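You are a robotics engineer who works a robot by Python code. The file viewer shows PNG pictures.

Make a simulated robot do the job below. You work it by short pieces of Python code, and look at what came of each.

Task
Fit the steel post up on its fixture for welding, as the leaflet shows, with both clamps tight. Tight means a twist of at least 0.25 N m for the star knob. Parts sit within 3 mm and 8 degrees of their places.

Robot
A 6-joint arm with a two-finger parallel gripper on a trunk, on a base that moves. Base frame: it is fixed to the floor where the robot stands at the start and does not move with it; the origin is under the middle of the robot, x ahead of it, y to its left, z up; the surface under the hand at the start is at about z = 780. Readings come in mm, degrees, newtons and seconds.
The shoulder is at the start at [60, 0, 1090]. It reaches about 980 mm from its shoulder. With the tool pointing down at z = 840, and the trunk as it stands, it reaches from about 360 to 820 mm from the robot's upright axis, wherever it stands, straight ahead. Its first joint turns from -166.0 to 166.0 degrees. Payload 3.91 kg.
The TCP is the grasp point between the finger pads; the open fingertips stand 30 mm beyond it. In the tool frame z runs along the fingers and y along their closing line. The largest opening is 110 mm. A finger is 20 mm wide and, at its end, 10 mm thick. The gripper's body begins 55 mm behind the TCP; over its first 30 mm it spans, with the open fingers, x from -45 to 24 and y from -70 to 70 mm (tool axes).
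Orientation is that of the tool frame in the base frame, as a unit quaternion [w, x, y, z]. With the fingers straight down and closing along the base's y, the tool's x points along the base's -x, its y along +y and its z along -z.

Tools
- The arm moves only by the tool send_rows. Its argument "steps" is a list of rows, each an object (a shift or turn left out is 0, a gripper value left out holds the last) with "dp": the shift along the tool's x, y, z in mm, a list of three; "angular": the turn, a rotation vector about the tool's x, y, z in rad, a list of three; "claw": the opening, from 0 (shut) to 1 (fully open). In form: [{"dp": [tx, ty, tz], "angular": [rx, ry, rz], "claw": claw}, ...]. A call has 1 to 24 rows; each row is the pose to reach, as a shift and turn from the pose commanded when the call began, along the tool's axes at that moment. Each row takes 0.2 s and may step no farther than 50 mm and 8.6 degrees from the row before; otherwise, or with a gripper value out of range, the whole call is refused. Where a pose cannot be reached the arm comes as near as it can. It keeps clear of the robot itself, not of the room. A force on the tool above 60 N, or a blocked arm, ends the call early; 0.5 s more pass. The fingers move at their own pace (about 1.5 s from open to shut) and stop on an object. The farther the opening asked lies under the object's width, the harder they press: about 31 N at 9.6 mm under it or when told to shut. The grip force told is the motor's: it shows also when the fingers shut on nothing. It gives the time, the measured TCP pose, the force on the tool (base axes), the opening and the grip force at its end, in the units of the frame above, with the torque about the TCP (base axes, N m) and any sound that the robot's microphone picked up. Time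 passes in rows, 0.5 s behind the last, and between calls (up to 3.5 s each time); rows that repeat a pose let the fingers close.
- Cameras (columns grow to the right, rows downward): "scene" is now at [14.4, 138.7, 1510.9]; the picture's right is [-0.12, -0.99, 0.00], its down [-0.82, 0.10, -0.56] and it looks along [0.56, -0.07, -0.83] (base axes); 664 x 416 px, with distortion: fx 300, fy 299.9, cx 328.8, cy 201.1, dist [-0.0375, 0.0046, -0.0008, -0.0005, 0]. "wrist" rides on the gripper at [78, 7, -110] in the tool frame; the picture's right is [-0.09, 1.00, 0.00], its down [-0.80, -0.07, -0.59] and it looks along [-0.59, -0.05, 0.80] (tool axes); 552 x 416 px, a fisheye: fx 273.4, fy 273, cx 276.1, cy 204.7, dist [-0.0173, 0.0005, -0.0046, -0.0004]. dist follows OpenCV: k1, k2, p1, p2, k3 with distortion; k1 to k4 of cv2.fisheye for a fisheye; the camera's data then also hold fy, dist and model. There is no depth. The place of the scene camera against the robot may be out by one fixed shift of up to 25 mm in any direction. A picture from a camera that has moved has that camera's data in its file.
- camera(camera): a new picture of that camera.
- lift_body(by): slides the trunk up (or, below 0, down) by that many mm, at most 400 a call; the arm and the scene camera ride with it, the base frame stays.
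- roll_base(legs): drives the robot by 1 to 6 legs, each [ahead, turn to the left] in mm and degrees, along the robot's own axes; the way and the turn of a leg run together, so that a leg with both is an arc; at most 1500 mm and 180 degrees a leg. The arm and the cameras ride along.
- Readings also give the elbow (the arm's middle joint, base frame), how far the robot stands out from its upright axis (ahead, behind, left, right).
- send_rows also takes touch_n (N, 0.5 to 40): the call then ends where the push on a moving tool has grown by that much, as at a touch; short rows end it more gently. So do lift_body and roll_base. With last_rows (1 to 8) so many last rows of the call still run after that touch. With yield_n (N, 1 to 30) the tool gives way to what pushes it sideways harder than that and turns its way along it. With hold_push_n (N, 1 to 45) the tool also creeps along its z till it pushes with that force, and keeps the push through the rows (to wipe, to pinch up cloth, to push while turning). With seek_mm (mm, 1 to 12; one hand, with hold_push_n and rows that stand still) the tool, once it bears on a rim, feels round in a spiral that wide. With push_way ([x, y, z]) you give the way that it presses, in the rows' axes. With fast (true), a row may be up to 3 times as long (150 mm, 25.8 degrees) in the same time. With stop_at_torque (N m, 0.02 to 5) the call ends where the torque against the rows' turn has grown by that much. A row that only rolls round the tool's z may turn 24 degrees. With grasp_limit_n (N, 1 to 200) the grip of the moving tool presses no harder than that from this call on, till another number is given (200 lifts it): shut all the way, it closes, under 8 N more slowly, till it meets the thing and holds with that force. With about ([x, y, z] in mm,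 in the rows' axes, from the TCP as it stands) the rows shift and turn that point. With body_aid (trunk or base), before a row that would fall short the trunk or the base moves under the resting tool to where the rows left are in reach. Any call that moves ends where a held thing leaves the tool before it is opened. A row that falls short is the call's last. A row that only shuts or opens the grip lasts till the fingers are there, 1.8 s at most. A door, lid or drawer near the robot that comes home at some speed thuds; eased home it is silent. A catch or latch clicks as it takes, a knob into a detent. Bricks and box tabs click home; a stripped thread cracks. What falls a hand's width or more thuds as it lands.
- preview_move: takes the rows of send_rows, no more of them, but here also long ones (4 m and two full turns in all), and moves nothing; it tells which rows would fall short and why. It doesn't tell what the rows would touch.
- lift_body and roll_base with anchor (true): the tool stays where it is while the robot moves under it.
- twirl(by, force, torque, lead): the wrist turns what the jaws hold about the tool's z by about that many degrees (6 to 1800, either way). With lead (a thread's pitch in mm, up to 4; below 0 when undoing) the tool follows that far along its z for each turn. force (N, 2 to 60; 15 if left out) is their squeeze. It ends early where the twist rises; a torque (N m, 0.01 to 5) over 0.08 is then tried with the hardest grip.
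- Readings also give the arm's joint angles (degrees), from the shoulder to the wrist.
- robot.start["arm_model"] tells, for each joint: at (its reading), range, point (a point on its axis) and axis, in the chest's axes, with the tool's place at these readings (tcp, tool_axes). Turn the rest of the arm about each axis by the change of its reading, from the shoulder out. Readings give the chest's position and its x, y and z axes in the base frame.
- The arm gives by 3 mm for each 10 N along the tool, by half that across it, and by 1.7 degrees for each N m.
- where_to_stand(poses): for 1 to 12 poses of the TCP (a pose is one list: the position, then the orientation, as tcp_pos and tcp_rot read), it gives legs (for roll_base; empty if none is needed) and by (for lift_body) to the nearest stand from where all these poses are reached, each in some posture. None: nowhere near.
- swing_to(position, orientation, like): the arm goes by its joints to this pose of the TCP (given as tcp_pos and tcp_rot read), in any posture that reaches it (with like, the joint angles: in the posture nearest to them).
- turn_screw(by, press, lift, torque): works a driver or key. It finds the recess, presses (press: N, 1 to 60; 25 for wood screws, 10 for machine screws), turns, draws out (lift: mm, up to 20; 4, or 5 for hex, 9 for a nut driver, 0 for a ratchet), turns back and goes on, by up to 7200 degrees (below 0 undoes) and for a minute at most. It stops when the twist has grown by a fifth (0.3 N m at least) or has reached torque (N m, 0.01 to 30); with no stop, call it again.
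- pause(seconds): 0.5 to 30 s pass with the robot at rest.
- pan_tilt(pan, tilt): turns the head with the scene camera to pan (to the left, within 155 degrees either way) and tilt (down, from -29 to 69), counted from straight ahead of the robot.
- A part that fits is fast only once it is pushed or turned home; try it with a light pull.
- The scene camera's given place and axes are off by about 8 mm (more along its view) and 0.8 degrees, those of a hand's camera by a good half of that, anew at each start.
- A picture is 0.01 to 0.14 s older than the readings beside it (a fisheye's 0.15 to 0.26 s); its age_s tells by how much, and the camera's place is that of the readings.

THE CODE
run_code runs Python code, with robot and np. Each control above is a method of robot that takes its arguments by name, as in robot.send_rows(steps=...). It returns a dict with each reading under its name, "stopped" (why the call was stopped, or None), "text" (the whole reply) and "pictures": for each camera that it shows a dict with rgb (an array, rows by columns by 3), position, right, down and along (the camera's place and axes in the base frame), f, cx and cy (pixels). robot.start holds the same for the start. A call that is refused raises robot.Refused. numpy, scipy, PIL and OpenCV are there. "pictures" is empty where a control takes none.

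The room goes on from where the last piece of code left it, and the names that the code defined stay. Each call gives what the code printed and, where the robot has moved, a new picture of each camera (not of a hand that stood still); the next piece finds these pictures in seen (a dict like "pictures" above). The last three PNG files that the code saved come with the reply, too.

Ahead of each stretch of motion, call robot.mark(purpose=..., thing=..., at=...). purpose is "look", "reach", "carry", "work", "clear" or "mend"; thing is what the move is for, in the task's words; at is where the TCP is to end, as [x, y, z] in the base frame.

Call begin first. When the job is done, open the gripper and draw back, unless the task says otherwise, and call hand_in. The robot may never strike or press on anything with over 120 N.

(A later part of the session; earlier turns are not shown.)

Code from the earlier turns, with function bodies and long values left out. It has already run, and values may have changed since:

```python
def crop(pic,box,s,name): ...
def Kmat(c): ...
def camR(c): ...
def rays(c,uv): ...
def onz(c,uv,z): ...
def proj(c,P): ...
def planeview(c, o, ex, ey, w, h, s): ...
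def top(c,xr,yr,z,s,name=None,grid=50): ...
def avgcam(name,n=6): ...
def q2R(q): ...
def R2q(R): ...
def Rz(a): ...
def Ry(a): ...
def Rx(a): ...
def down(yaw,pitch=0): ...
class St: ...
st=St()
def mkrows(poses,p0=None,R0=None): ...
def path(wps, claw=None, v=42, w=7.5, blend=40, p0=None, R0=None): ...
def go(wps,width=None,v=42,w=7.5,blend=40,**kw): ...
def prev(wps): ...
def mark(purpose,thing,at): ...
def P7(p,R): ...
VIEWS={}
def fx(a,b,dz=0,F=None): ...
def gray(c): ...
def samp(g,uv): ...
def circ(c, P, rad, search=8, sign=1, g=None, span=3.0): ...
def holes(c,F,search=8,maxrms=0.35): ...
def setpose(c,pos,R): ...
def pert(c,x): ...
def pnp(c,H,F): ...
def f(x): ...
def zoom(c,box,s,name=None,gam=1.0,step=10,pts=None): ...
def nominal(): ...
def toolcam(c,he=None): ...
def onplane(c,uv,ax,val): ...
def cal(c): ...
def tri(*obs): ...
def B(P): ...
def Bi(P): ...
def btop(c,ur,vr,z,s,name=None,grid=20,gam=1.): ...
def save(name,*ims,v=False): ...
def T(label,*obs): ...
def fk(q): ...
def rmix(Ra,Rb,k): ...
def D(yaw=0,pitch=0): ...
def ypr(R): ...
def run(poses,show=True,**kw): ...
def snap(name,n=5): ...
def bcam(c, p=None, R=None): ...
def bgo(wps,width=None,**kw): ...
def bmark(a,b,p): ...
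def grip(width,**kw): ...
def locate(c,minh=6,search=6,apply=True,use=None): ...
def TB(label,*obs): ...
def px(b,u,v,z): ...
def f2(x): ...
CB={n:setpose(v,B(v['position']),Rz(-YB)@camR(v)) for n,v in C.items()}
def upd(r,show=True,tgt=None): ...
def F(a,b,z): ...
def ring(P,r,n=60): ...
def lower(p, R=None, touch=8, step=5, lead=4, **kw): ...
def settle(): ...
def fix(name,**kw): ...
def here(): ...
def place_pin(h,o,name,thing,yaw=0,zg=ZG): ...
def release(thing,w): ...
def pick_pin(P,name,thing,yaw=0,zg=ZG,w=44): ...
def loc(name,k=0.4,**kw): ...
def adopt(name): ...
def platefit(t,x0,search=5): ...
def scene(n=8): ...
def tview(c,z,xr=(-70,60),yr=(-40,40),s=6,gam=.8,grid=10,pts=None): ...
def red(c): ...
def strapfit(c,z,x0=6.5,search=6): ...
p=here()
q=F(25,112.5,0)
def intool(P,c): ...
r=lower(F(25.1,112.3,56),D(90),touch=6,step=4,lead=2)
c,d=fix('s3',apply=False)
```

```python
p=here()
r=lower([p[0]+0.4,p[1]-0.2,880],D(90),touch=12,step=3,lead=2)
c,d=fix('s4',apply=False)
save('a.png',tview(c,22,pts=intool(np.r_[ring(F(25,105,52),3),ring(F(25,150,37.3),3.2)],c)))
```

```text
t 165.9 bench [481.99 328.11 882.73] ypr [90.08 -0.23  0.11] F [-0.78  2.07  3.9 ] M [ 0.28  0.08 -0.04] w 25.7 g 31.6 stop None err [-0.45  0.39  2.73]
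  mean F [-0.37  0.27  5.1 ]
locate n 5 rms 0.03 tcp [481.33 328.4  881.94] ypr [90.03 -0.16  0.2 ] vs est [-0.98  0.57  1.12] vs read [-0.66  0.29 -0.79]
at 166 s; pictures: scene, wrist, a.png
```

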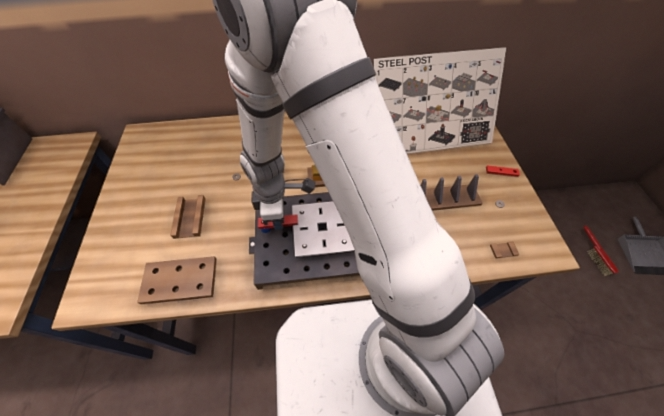

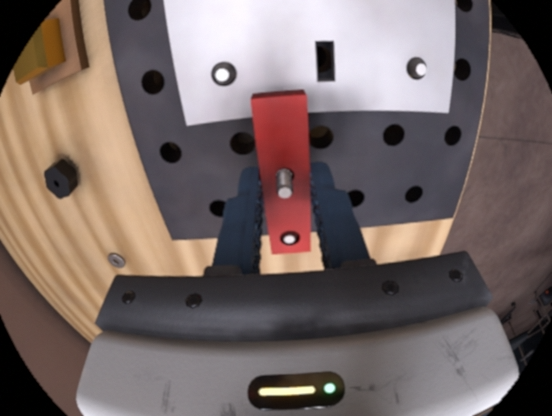

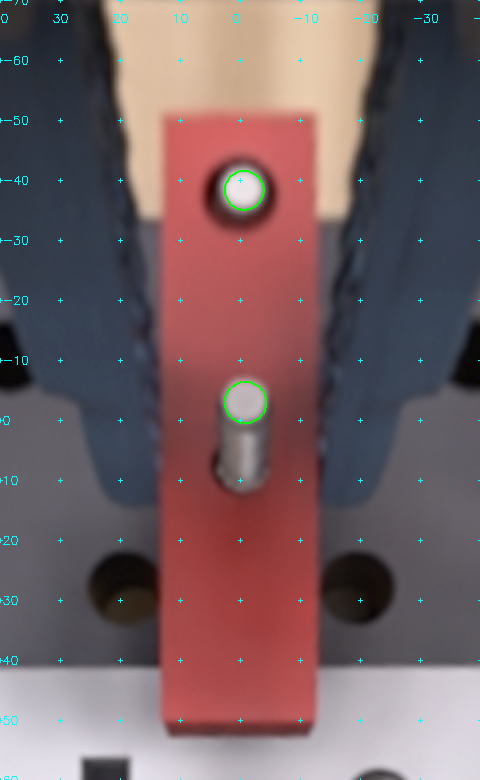

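```python
release('strap clamp',42)
p=here(); G=np.array([628.5,-390,813.])
bmark('reach','strap clamp',G)
bgo([([p[0],p[1],925],None),([p[0]+8,p[1]-40,945],None),([612,-320,935],D(75)),(G+[0,0,75],None),(G+[0,0,40],None)],blend=30)
c,d=fix('t0',apply=False)
def strapfit2(c,z,x0=-7.5,search=7):
    t=toolcam(c); g=red(c)
    a=circ(t,[x0,0,z],4.5,search,g=g,span=2); b=circ(t,[x0+45,0,z],6.1,search,g=g,span=2)
    k=45/np.linalg.norm(a[0]-b[0]); o=t['position']; A=o+(a[0]-o)*k; Bq=o+(b[0]-o)*k
    yaw=np.degrees(np.arctan2(A[1]-Bq[1],Bq[0]-A[0]))
    print('stud hole',A,a[1:],'heel',Bq,b[1:],'yaw',yaw); return A,Bq,yaw
save('a.png',tview(c,62))
A,Hh,yw=strapfit2(c,62)
```

```text
t 167.4 bench [482.25 328.28 882.53] ypr [90.01 -0.23  0.11] F [-0.89 -0.14 -0.9 ] M [-0.02  0.    0.01] w 41.5 g 0.2 stop None 
   ['mean force: [-0.07, 0.14, -0.54]']
t 172.4 bench [ 626.2  -389.92  854.33] ypr [74.93 -0.01  0.26] F [-0.03  0.1   0.3 ] M [-0.01 -0.   -0.03] w 41.5 g 0.0 stop None err [-2.3   0.08  1.33]
  mean F [ 0.2   0.15 -0.01]
no fix IndexError
stud hole [-7.93 -0.33 62.49] (np.float64(4.3837987111258), np.float64(0.029524180369399175)) heel [37.07 -0.26 62.49] (np.float64(6.158735796884444), np.float64(0.046758805822171894)) yaw -0.08788244712036021
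at 173 s; pictures: scene, wrist, a.png
```

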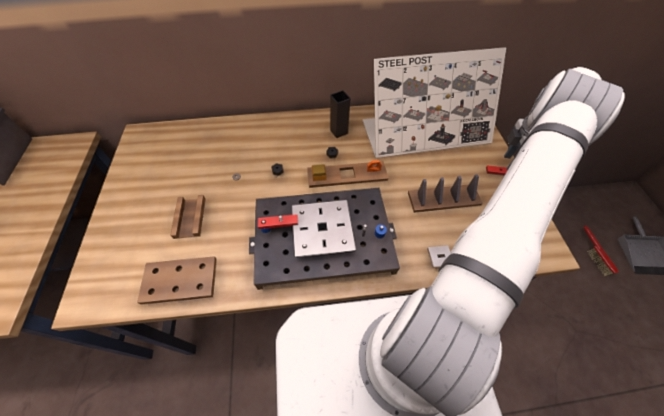

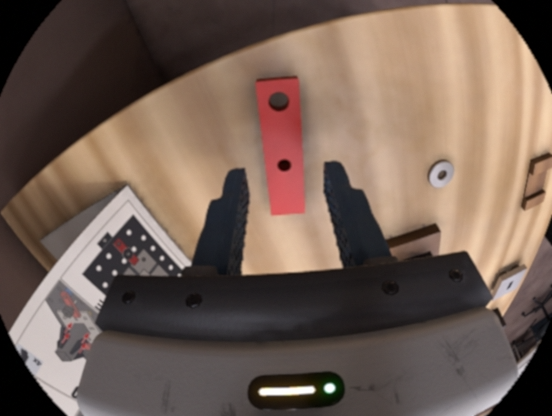

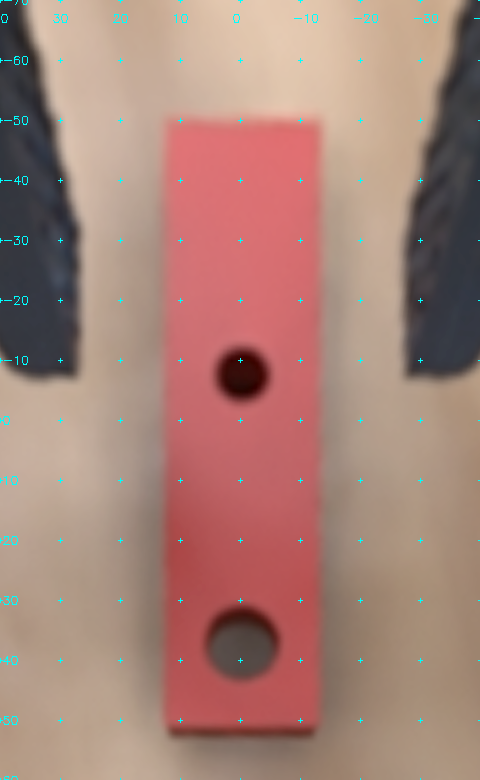

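```python
run(path([(st.p+st.R@np.array([0,-0.3,41.0]),None)],None,14))
r=grip(0); assert 22<r['width']<27
c,d=loc('t1',apply=False); A,Hh,yw=strapfit2(c,21.5)
p=here(); q=F(-25,-105,0)-B(D(90)@[A[0],A[1],0])
bmark('carry','strap clamp',q+[0,0,58])
bgo([(p+[0,0,70],None),([605,-335,938],None),(q+[8,-20,120],D(90)),(q+[0,0,96],D(90))],blend=30)
c,d=fix('t2'); 
save('a.png',tview(c,21.5,pts=intool(np.r_[ring(F(-25,-105,52),3),ring(F(-25,-150,37.3),3.2)],c)))
```

```text
t 174.3 bench [ 628.33 -390.47  811.53] ypr [74.93 -0.11  0.2 ] F [ 0.47 -0.18  0.5 ] M [ 0.03 -0.03  0.01] w 41.5 g 0.0 stop None err [ 0.28 -0.44 -0.87]
t 175.3 bench [ 628.23 -390.5   812.03] ypr [75.03  0.03  0.41] F [0.07 0.12 0.7 ] M [0.04 0.04 0.01] w 25.7 g 30.8 stop None 
   ['mean force: [-0.07, -0.12, 0.16]']
no fix IndexError
stud hole [-7.7   0.21 21.01] (np.float64(4.492499931695367), np.float64(0.041755628305713256)) heel [37.3   0.37 21.01] (np.float64(6.236531590663073), np.float64(0.0641315749521435)) yaw -0.19543932276915077
t 179.1 bench [431.57 103.16 915.13] ypr [90.08  0.32 -0.04] F [-0.98  0.56 -1.8 ] M [0.   0.   0.01] w 25.7 g 30.5 stop None err [-0.42  0.12 -4.84]
  mean F [ 0.07 -0.14 -2.  ]
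locate n 7 rms 0.03 tcp [430.91 103.19 917.01] ypr [90.21  0.52  0.19] vs est [-0.95  0.11 -1.5 ] vs read [-0.74  0.32  1.58]
at 180 s; pictures: scene, wrist, a.png
```

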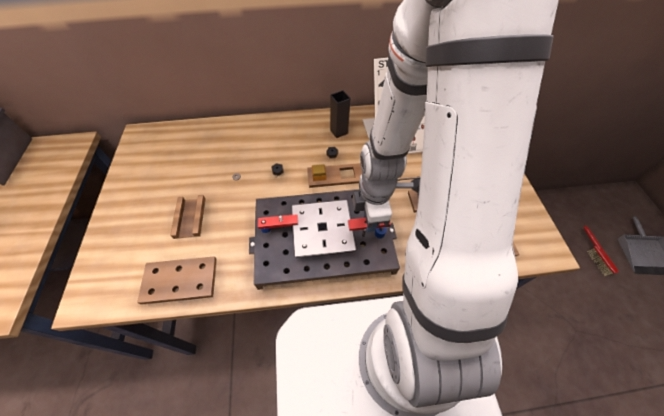

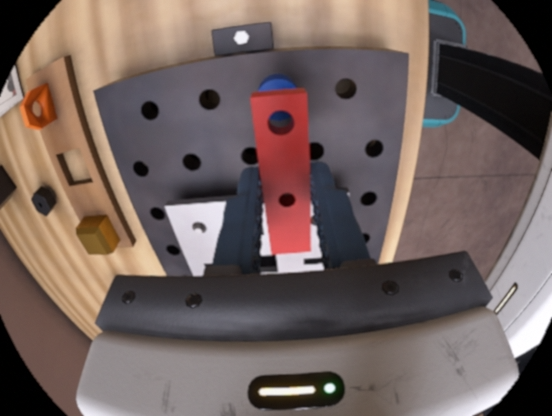

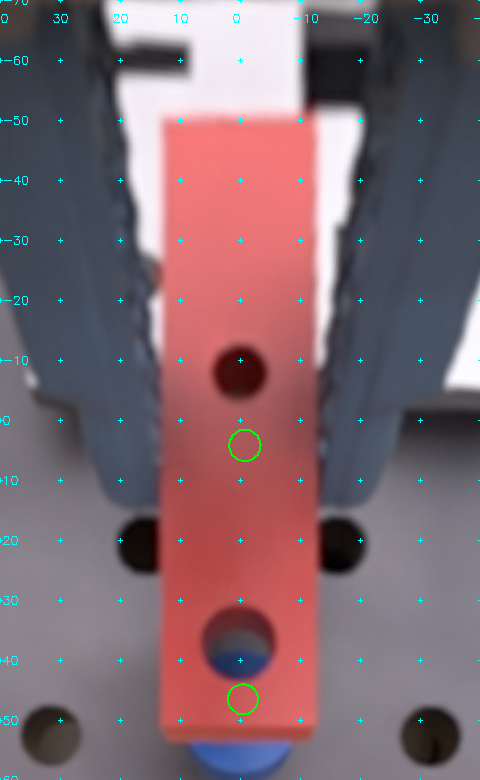

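```python
r=lower(q+[0,0,55.5],D(90),touch=10,step=4,lead=2)
c,d=fix('t3',apply=False)
save('a.png',tview(c,21.5,pts=intool(np.r_[ring(F(-25,-105,52),3),ring(F(-25,-150,37.3),3.2)],c)),zoom(VIEWS['t0'],(415,150,465,200),12),zoom(VIEWS['s4'],(35,150,135,275),6,gam=.7))
```

```text
t 182.0 bench [432.03 102.98 893.13] ypr [89.92 -0.55  0.16] F [-1.95 -0.44 -1.5 ] M [-0.03  0.04  0.03] w 25.7 g 30.8 stop stopped in row 9: the force on the tool changed by as much as was asked; the commanded pose now lies on the row's line, as far along as the tool got 
   ["stopped in row 9: the force on the tool changed by as much as was asked; the commanded pose now lies on the row's line, as far along as the tool got"]
  mean F [-1.86 -0.37 -2.29]
locate n 8 rms 0.04 tcp [432.83 103.47 893.37] ypr [89.91 -0.45  0.24] vs est [0.79 0.49 0.24] vs read [0.7  0.47 0.34]
at 182 s; pictures: scene, wrist, a.png
```

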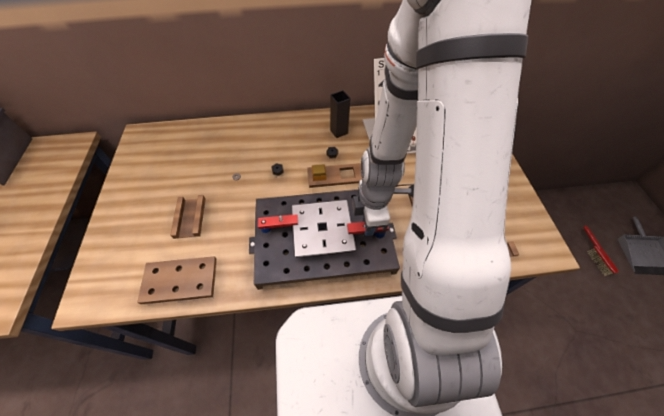

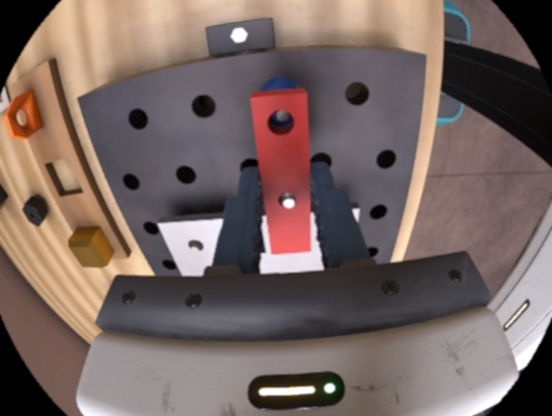

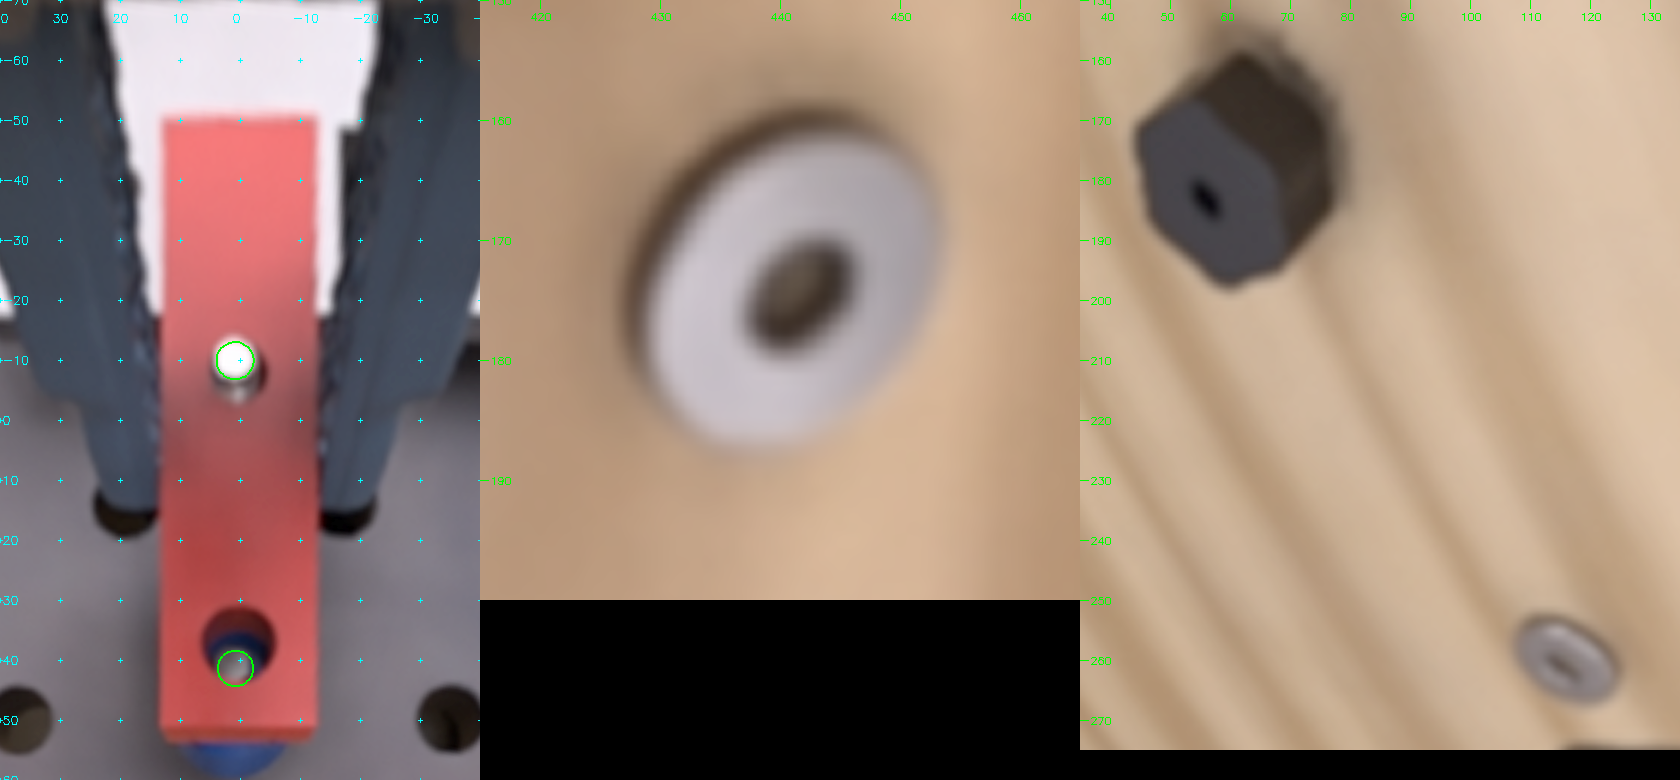

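```python
adopt('t3'); p=here()
r=lower([p[0]-0.7,p[1]-0.2,879.5],D(90),touch=12,step=3,lead=2)
c,d=fix('t4',apply=False)
save('a.png',tview(c,21.5,pts=intool(np.r_[ring(F(-25,-105,52),3),ring(F(-25,-150,37.3),3.2)],c)))
TB('washer2',('W0',(177.5,105.5)),('W3',(9.8,159.5)),('t0',(441.6,174.6)))
TB('washer1',('W2',(497.8,137.8)),('S0',(264.4,129.2)),('s4',(115.5,260.3)))
TB('knobL',('W2',(454,140)),('W3',(351.5,253)),('s4',(56,183)))
TB('knobR',('W2',(344.3,158)),('S0',(359.5,122.4)))
```

```text
t 183.6 bench [432.19 103.23 893.26] ypr [89.85  0.07 -0.09] F [-0.96 -0.27 -3.1 ] M [-0.03  0.02 -0.01] w 25.7 g 31.5 stop stopped in row 3: the force on the tool changed by as much as was asked; the commanded pose now lies on the row's line, as far along as the tool got 
   ["stopped in row 3: the force on the tool changed by as much as was asked; the commanded pose now lies on the row's line, as far along as the tool got"]
  mean F [-0.27  0.13 -2.16]
locate n 8 rms 0.05 tcp [432.67 103.65 893.47] ypr [89.94  0.13  0.01] vs est [0.48 0.42 0.2 ] vs read [0.5  0.32 0.2 ]
washer2 [ 508.12 -328.06  782.2 ] err 0.52
washer1 [701.77 464.18 784.74] err 0.52
knobL [704.72 333.45 805.87] err 0.53
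knobR [757.17 152.41 805.7 ] err 0.39
at 184 s; pictures: scene, wrist, a.png
```

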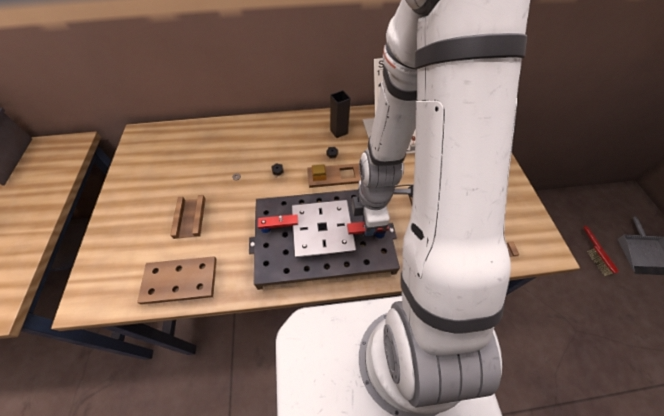

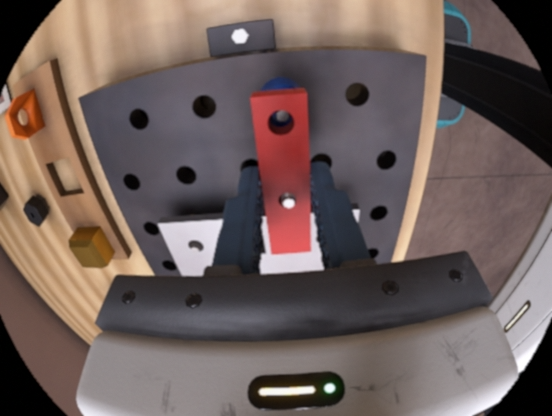

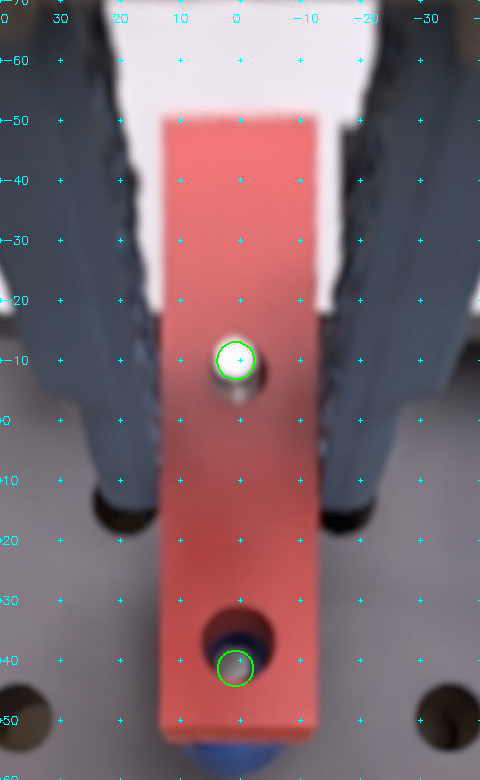

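```python
adopt('t4'); p=here()
r=lower([p[0]-1.1,p[1]-0.5,879.5],D(90),touch=12,step=2.5,lead=0)
c,d=fix('t5',apply=False)
save('a.png',tview(c,21.5,pts=intool(np.r_[ring(F(-25,-105,52),3),ring(F(-25,-150,37.3),3.2)],c)))
```

```text
t 185.7 bench [431.99 102.94 881.65] ypr [89.92  0.07 -0.09] F [-2.11  0.14  3.2 ] M [-0.02  0.15 -0.06] w 25.7 g 30.8 stop None err [ 0.42 -0.21  2.15]
  mean F [-1.48  1.18  3.58]
locate n 7 rms 0.05 tcp [431.49 103.24 881.26] ypr [89.95  0.09  0.09] vs est [-0.21  0.15  1.12] vs read [-0.62  0.37 -0.38]
at 186 s; pictures: scene, wrist, a.png
```

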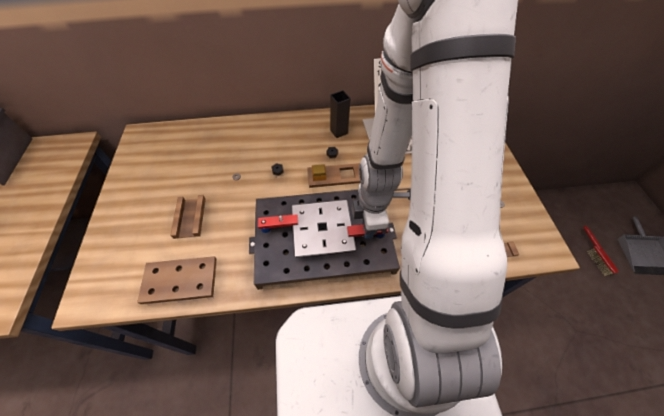

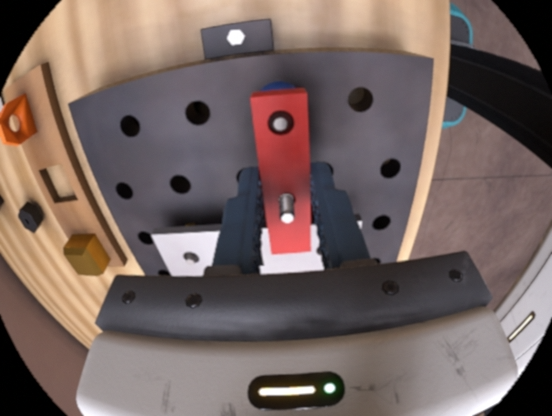

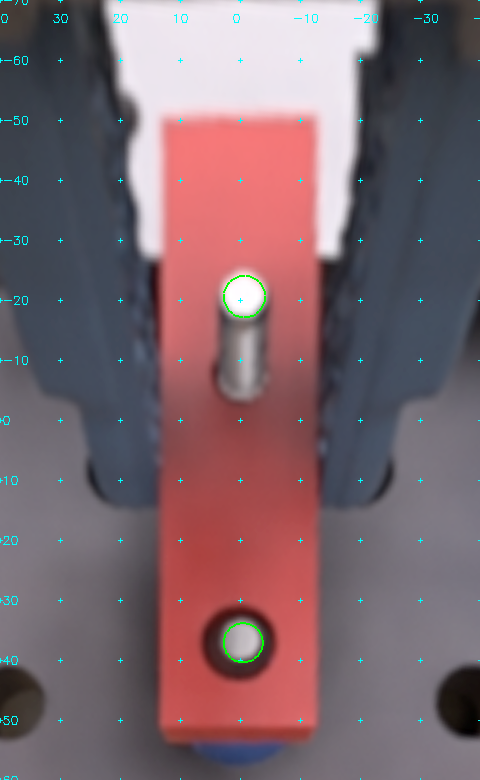

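```python
release('strap clamp',40)
p=here(); G=np.array([508,-328,811.])
bmark('reach','washer',G)
bgo([([p[0],p[1],915],None),([p[0]+5,p[1]-40,932],None),([490,-285,920],D(75)),(G+[0,0,60],None),(G+[0,0,20],None)],blend=30)
c,d=fix('w0',apply=False)
save('a.png',tview(c,47,(-30,30),(-30,30),12,grid=5))
```

```text
t 187.4 bench [432.4  102.95 881.55] ypr [89.85  0.    0.  ] F [-0.76  0.51  0.7 ] M [ 0.02  0.01 -0.02] w 40.1 g 0.0 stop None 
   ['mean force: [-0.05, -0.14, -0.23]']
t 191.0 bench [ 506.85 -329.13  830.55] ypr [75.03 -0.08 -0.31] F [ 0.32 -0.02 -0.2 ] M [ 0.03 -0.01 -0.03] w 40.1 g 0.1 stop None err [-1.15 -1.13 -0.45]
  mean F [ 0.04 -0.19  0.05]
no fix IndexError
at 191 s; pictures: scene, wrist, a.png
```

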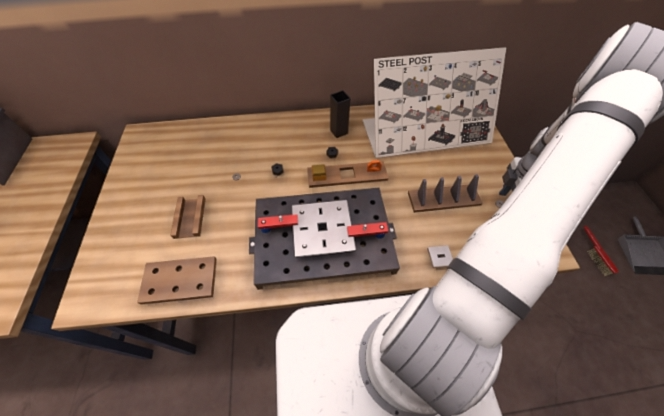

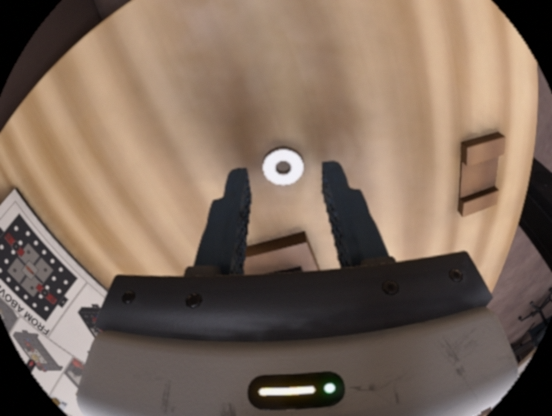

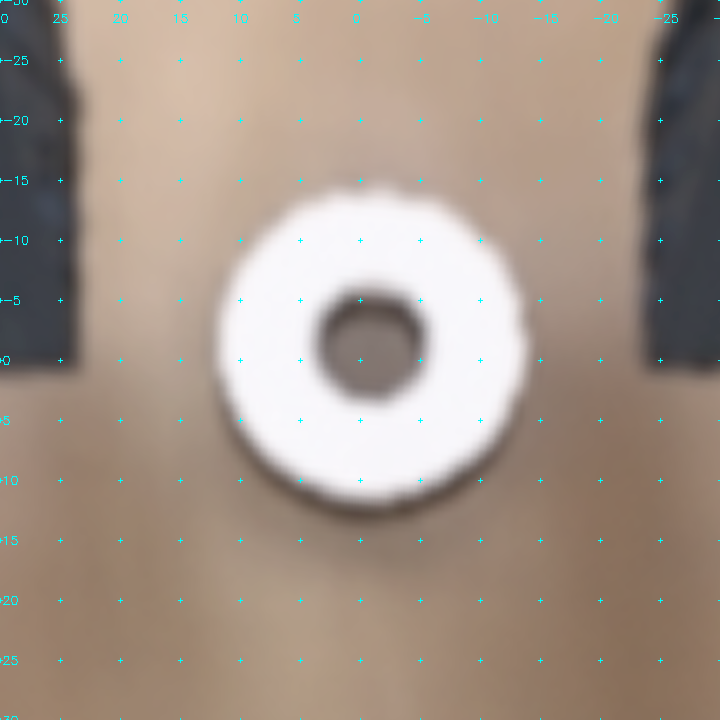

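```python
q=B(st.p+st.R@np.array([-1.3,-1.0,23.]))
r=lower(q,D(75),touch=3,step=3,lead=5)
r=grip(0)
c,d=loc('w1',apply=False)
def washerfit(c,z=26.5):
    t=toolcam(c); a=circ(t,[0,0,z],4.5,5,span=2); print(a); return a[0]
o=washerfit(c)
save('a.png',tview(c,26.5,(-30,30),(-30,30),12,grid=5))
```

```text
t 193.6 bench [ 509.97 -326.5   809.15] ypr [75.03 -0.04 -0.16] F [0.17 0.15 0.6 ] M [-0.01  0.01  0.01] w 40.0 g 0.0 stop stopped in row 7: the force on the tool changed by as much as was asked; the commanded pose now lies on the row's line, as far along as the tool got 
   ["stopped in row 7: the force on the tool changed by as much as was asked; the commanded pose now lies on the row's line, as far along as the tool got"]
t 194.4 bench [ 509.87 -326.53  809.15] ypr [75.03 -0.04 -0.16] F [-0.58  0.98  1.  ] M [-0.01  0.04 -0.01] w 24.7 g 31.1 stop None 
   ['mean force: [-0.23, -0.17, 0.54]']
no fix IndexError
(array([ 0.46,  0.13, 26.5 ]), np.float64(4.716892398553608), np.float64(0.08788864122261668))
at 194 s; pictures: scene, wrist, a.png
```

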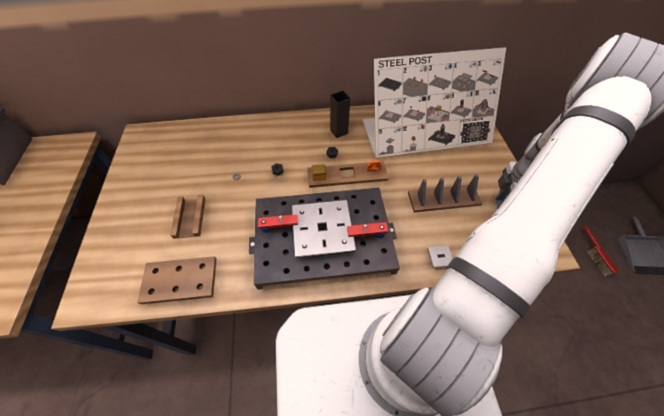

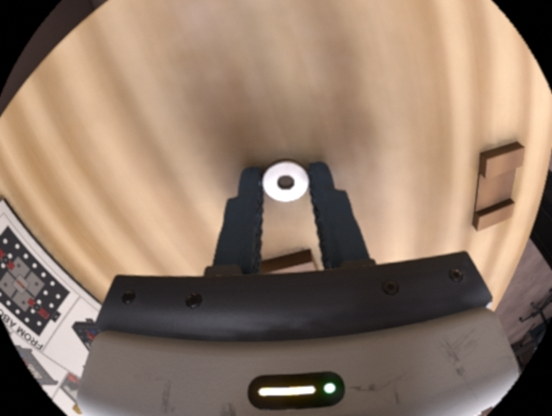

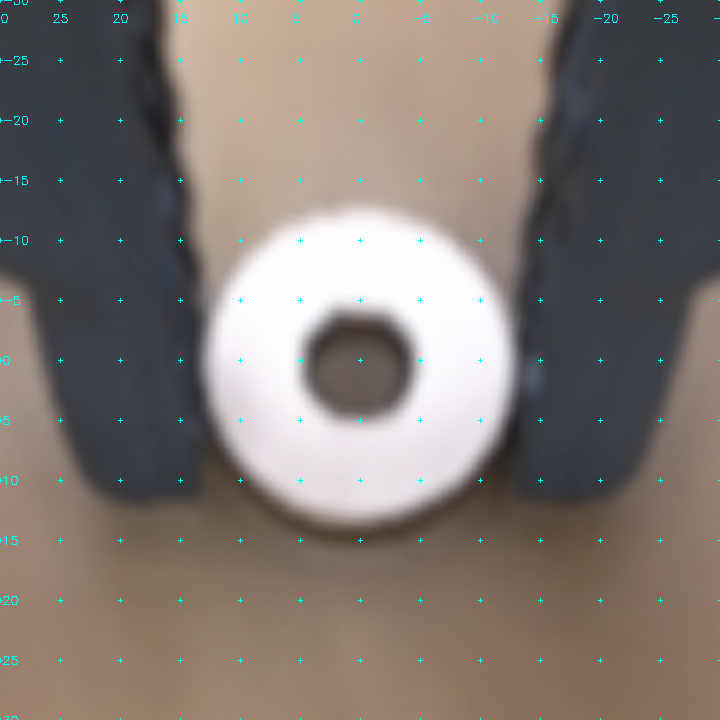

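```python
p=here(); q=F(-25,-105,0)-B(D(75)@[o[0],o[1],0])
bmark('carry','washer',q+[0,0,66])
bgo([(p+[0,0,70],None),([492,-285,928],None),(q+[5,-25,116],D(75)),(q+[0,0,92],D(75))],blend=30)
c,d=fix('w2'); o=washerfit(c)
save('a.png',tview(c,26.5,(-30,30),(-30,30),12,grid=5,pts=intool(ring(F(-25,-105,52),3),c)))
```

```text
t 197.8 bench [432.55 112.54 917.75] ypr [75.03  0.01 -0.26] F [-1.07  0.12  0.  ] M [-0.03 -0.02 -0.03] w 24.6 g 30.8 stop None err [0.53 1.39 1.78]
  mean F [-0.03  0.38 -0.24]
locate n 11 rms 0.06 tcp [431.5  112.14 917.28] ypr [74.97 -0.06 -0.13] vs est [-0.69  0.58  0.79] vs read [-1.1   0.11 -0.36]
(array([ 0.56,  0.14, 26.5 ]), np.float64(4.81383407252435), np.float64(0.11439520863156641))
at 198 s; pictures: scene, wrist, a.png
```

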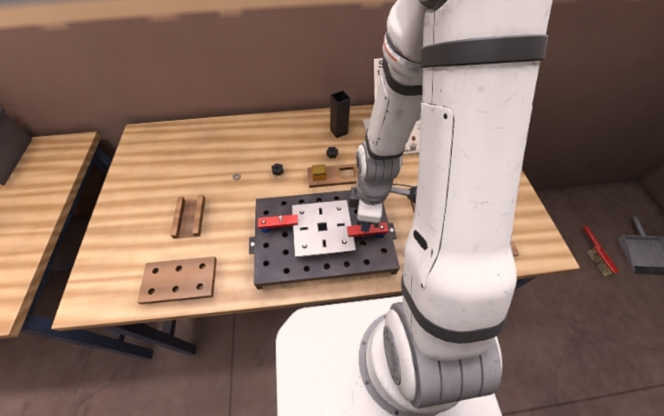

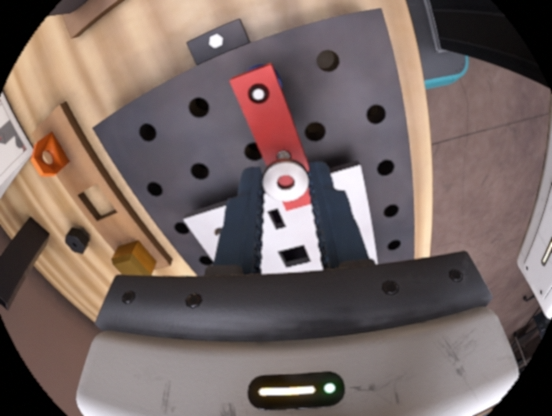

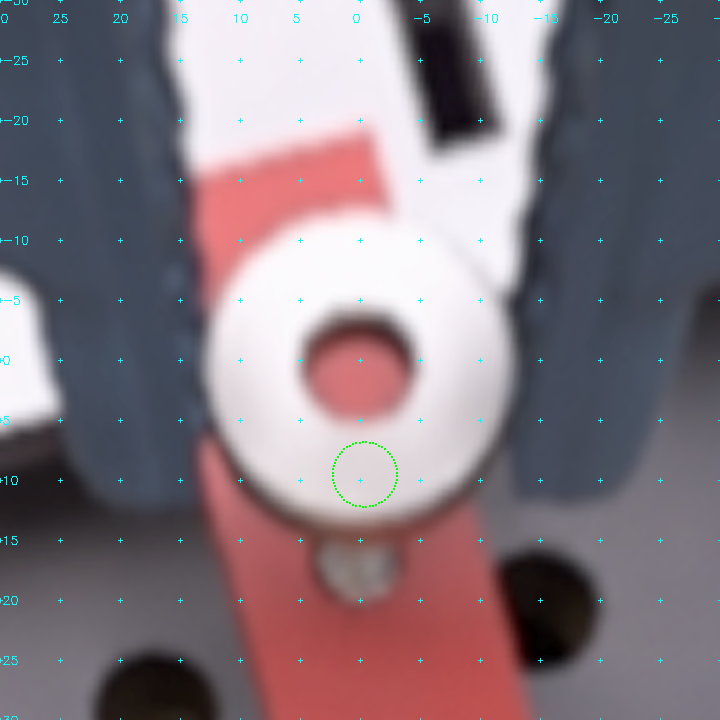

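```python
r=lower(q+[0,0,64],D(75),touch=4,step=3.5,lead=2)
c,d=fix('w3',apply=False)
save('a.png',tview(c,26,(-30,30),(-30,30),12,grid=5,pts=intool(ring(F(-25,-105,52),3),c)))
```

```text
t 199.9 bench [430.31 111.25 905.4 ] ypr [74.93 -0.01  0.26] F [0.89 0.14 0.2 ] M [-0.   -0.02  0.02] w 24.6 g 31.3 stop stopped in row 6: the force on the tool changed by as much as was asked; the commanded pose now lies on the row's line, as far along as the tool got 
   ["stopped in row 6: the force on the tool changed by as much as was asked; the commanded pose now lies on the row's line, as far along as the tool got"]
  mean F [-0.02 -0.14 -0.1 ]
locate n 10 rms 0.04 tcp [432.12 111.13 905.64] ypr [75.01  0.07  0.43] vs est [ 1.81 -0.12  0.24] vs read [ 2.03 -0.16  0.14]
at 200 s; pictures: scene, wrist, a.png
```

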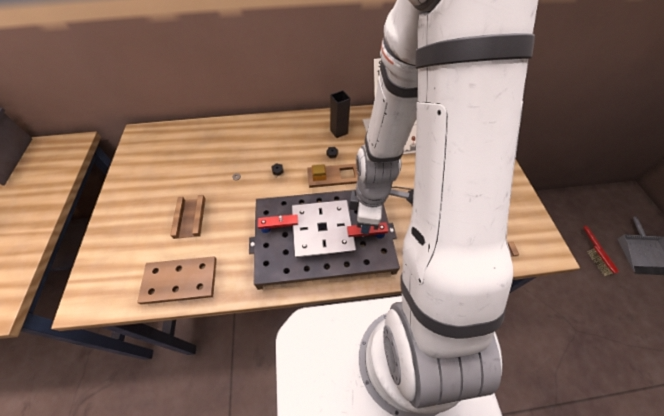

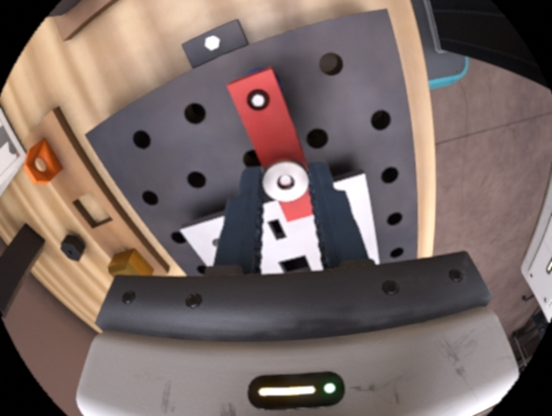

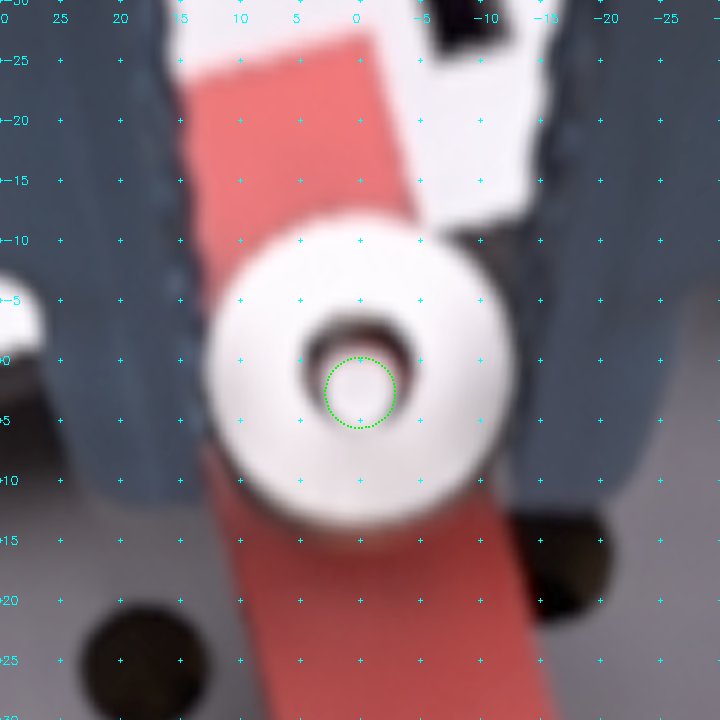

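```python
adopt('w3'); q2=here()+B(D(75)@[-0.7,0.1,0]); q2[2]=888
r=lower(q2,st.R,touch=6,step=2.5,lead=0)
c,d=fix('w4',apply=False)
save('a.png',tview(c,26,(-30,30),(-30,30),12,grid=5,pts=intool(ring(F(-25,-105,52),3),c)))
```

```text
t 202.9 bench [433.84 111.84 891.65] ypr [74.93 -0.07  0.36] F [0.36 2.07 0.6 ] M [ 0.08 -0.04 -0.03] w 24.6 g 30.8 stop stopped in row 9: the force on the tool changed by as much as was asked; the commanded pose now lies on the row's line, as far along as the tool got 
   ["stopped in row 9: the force on the tool changed by as much as was asked; the commanded pose now lies on the row's line, as far along as the tool got"]
  mean F [0.23 3.62 0.96]
locate n 9 rms 0.04 tcp [432.49 110.93 890.5 ] ypr [75.02 -0.06  0.4 ] vs est [-1.35 -0.9  -1.15] vs read [-1.35 -0.9  -1.15]
at 203 s; pictures: scene, wrist, a.png
```

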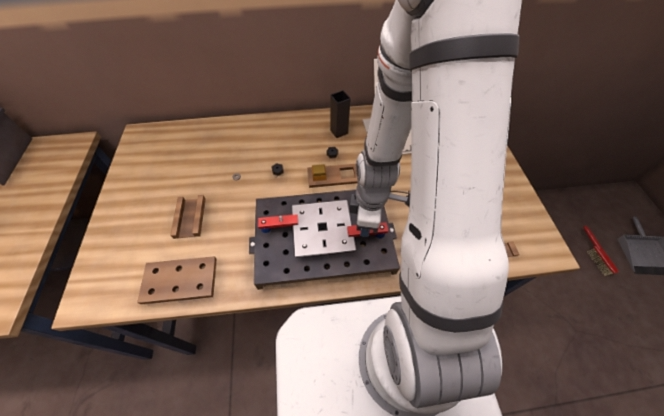

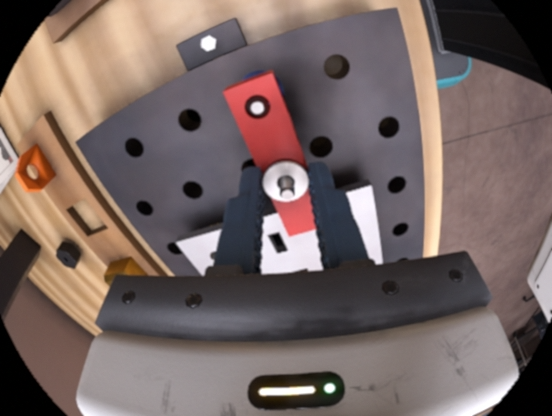

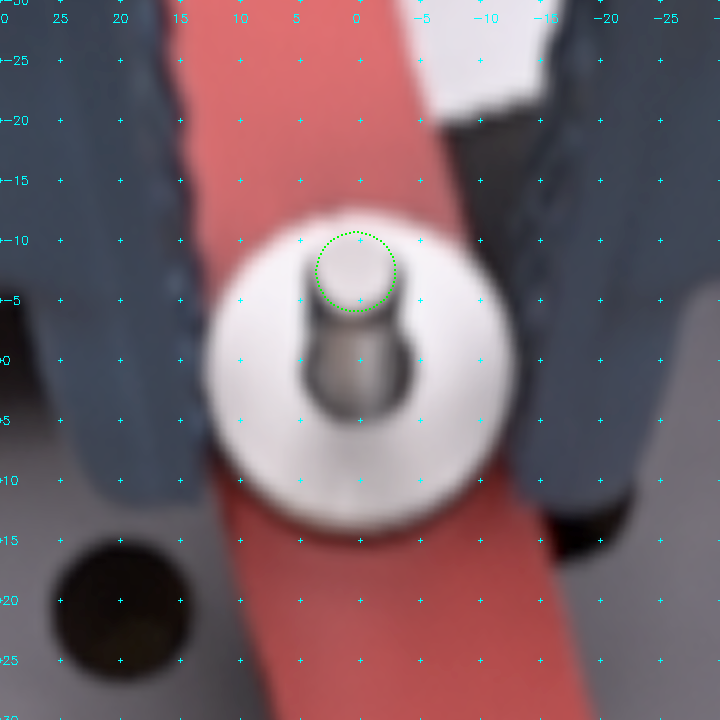

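```python
adopt('w4')
release('washer',40)
p=here(); G=np.array([701.8,464.2,811.])
bmark('reach','washer',G)
bgo([([p[0],p[1],915],None),([p[0]+25,p[1]+25,930],None),([675,430,905],D(40)),(G+[0,0,55],None),(G+[0,0,20],None)],blend=30)
c,d=fix('x0',apply=False)
z=B(st.mp)[2]-784.3
o=washerfit(c,z); print(circ(toolcam(c),o,13,0,sign=-1,span=1.5))
save('a.png',tview(c,z,(-30,30),(-30,30),12,grid=5))
```

```text
t 204.2 bench [430.65 109.81 891.29] ypr [74.93 -0.07  0.36] F [ 0.04 -0.51  0.5 ] M [ 0.01 -0.01  0.03] w 39.6 g 0.0 stop None 
   ['mean force: [0.61, 0.86, 0.23]']
t 207.8 bench [703.27 463.27 831.09] ypr [40.15  0.07 -0.34] F [-0.3   0.33  1.2 ] M [ 0.02  0.05 -0.03] w 39.6 g 0.0 stop None err [ 1.47 -0.93  0.09]
  mean F [ 0.08  0.49 -0.11]
no fix IndexError
(array([-4.1 ,  2.94, 46.79]), np.float64(4.601143667192468), np.float64(0.10342551858946786))
(array([-4.07,  2.67, 46.79]), np.float64(12.565698052494305), np.float64(0.21677855747285188))
at 208 s; pictures: scene, wrist, a.png
```

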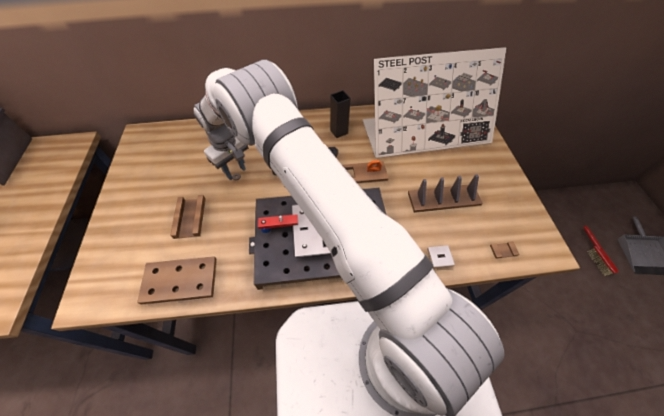

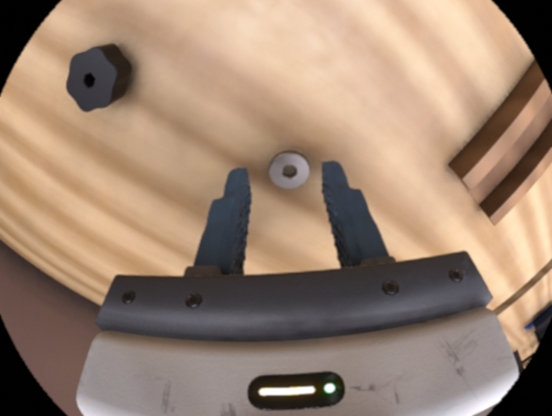

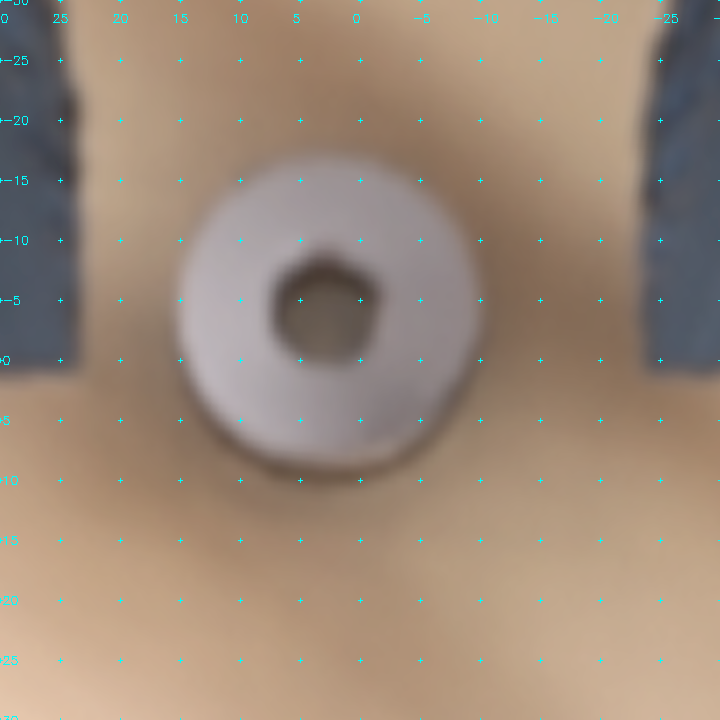

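```python
q=B(st.p+st.R@np.array([-4.2,2.8,24.]))
r=lower(q,D(40),touch=3,step=3,lead=5)
assert r['stopped'] and B(st.mp)[2]<814
r=grip(0); assert 23<r['width']<27
c,d=loc('x1',apply=False); o=washerfit(c,26.3)
p=here(); q=F(25,105,0)-B(D(40)@[o[0],o[1],0])
bmark('carry','washer',q+[0,0,66])
bgo([(p+[0,0,50],None),([640,425,915],None),(q+[22,14,114],D(40)),(q+[0,0,89],D(40))],blend=30)
c,d=fix('x2'); o=washerfit(c,26.3)
print(intool(F(25,105,52),c),q)
save('a.png',tview(c,26.3,(-30,30),(-30,30),12,grid=5,pts=intool(ring(F(25,105,52),3),c)),zoom(VIEWS['x0'],(55,30,145,120),8,gam=.55))
```

```text
t 210.8 bench [703.49 468.1  808.49] ypr [40.15  0.07 -0.34] F [-0.2  -0.78  0.9 ] M [-0.01  0.04  0.01] w 39.6 g 0.1 stop stopped in row 8: the force on the tool changed by as much as was asked; the commanded pose now lies on the row's line, as far along as the tool got 
   ["stopped in row 8: the force on the tool changed by as much as was asked; the commanded pose now lies on the row's line, as far along as the tool got"]
t 211.5 bench [703.56 468.23 808.49] ypr [40.15  0.07 -0.34] F [0.14 1.39 1.  ] M [-0.   -0.02 -0.03] w 25.1 g 30.5 stop None 
   ['mean force: [-0.26, 0.14, 0.66]']
no fix IndexError
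(array([-0.29,  0.13, 26.3 ]), np.float64(4.730921601714732), np.float64(0.2045924981832492))
t 214.1 bench [482.15 320.32 912.89] ypr [39.93  0.    0.  ] F [-0.62 -0.38 -0.3 ] M [-0.    0.01 -0.02] w 25.0 g 30.8 stop None err [ 0.52 -0.13 -0.07]
  mean F [ 0.22 -0.21 -0.39]
locate n 6 rms 0.03 tcp [482.04 321.6  912.92] ypr [39.89 -0.1   0.11] vs est [ 0.25  1.18 -0.02] vs read [-0.16  1.06 -0.17]
(array([-0.19,  0.2 , 26.3 ]), np.float64(4.851133242124621), np.float64(0.10902829366941284))
[ 0.82 -0.57 36.96] [481.63 320.45 823.96]
at 215 s; pictures: scene, wrist, a.png
```

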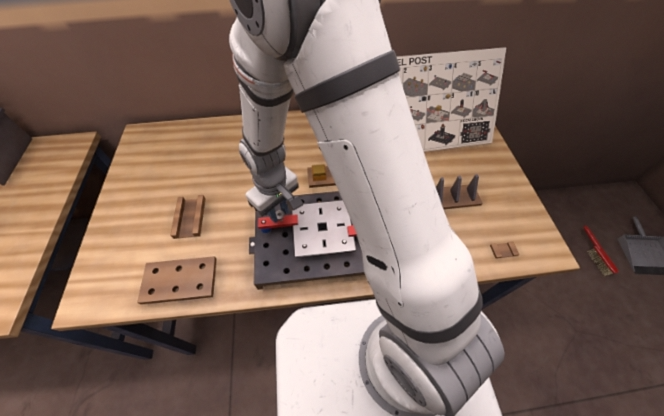

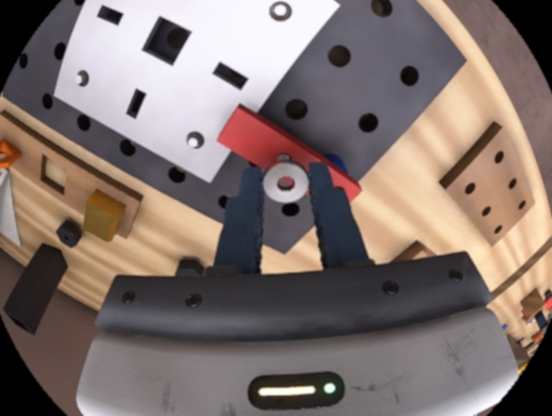

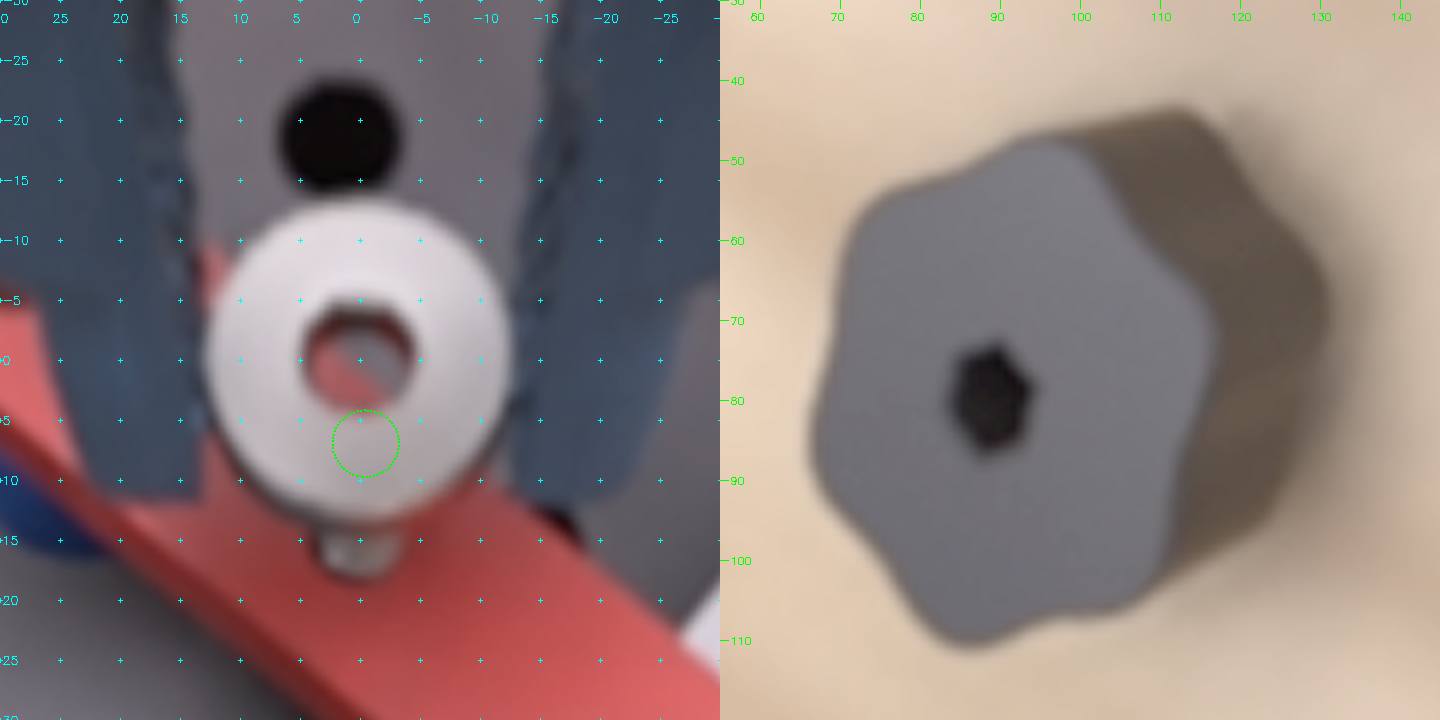

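```python
r=lower(q+[0.1,0.2,64],D(40),touch=8,step=3,lead=1)
c,d=fix('x3',apply=False)
save('a.png',tview(c,26.3,(-30,30),(-30,30),12,grid=5,pts=intool(ring(F(25,105,52),3),c)),top(dict(CB['x0'],rgb=(255*(CB['x0']['rgb']/255.)**.55).astype(np.uint8)),(670,740),(300,370),805.8,9,grid=10))
```

```text
t 217.3 bench [481.15 318.7  890.69] ypr [39.93  0.11  0.02] F [-0.29 -0.08  1.2 ] M [-0.02  0.    0.02] w 25.0 g 31.2 stop stopped in row 9: the force on the tool changed by as much as was asked; the commanded pose now lies on the row's line, as far along as the tool got 
   ["stopped in row 9: the force on the tool changed by as much as was asked; the commanded pose now lies on the row's line, as far along as the tool got"]
  mean F [-0.02  0.38  0.93]
locate n 6 rms 0.06 tcp [481.53 320.1  890.62] ypr [39.87 -0.04  0.11] vs est [ 0.38  1.4  -0.07] vs read [ 0.38  1.4  -0.07]
at 218 s; pictures: scene, wrist, a.png
```

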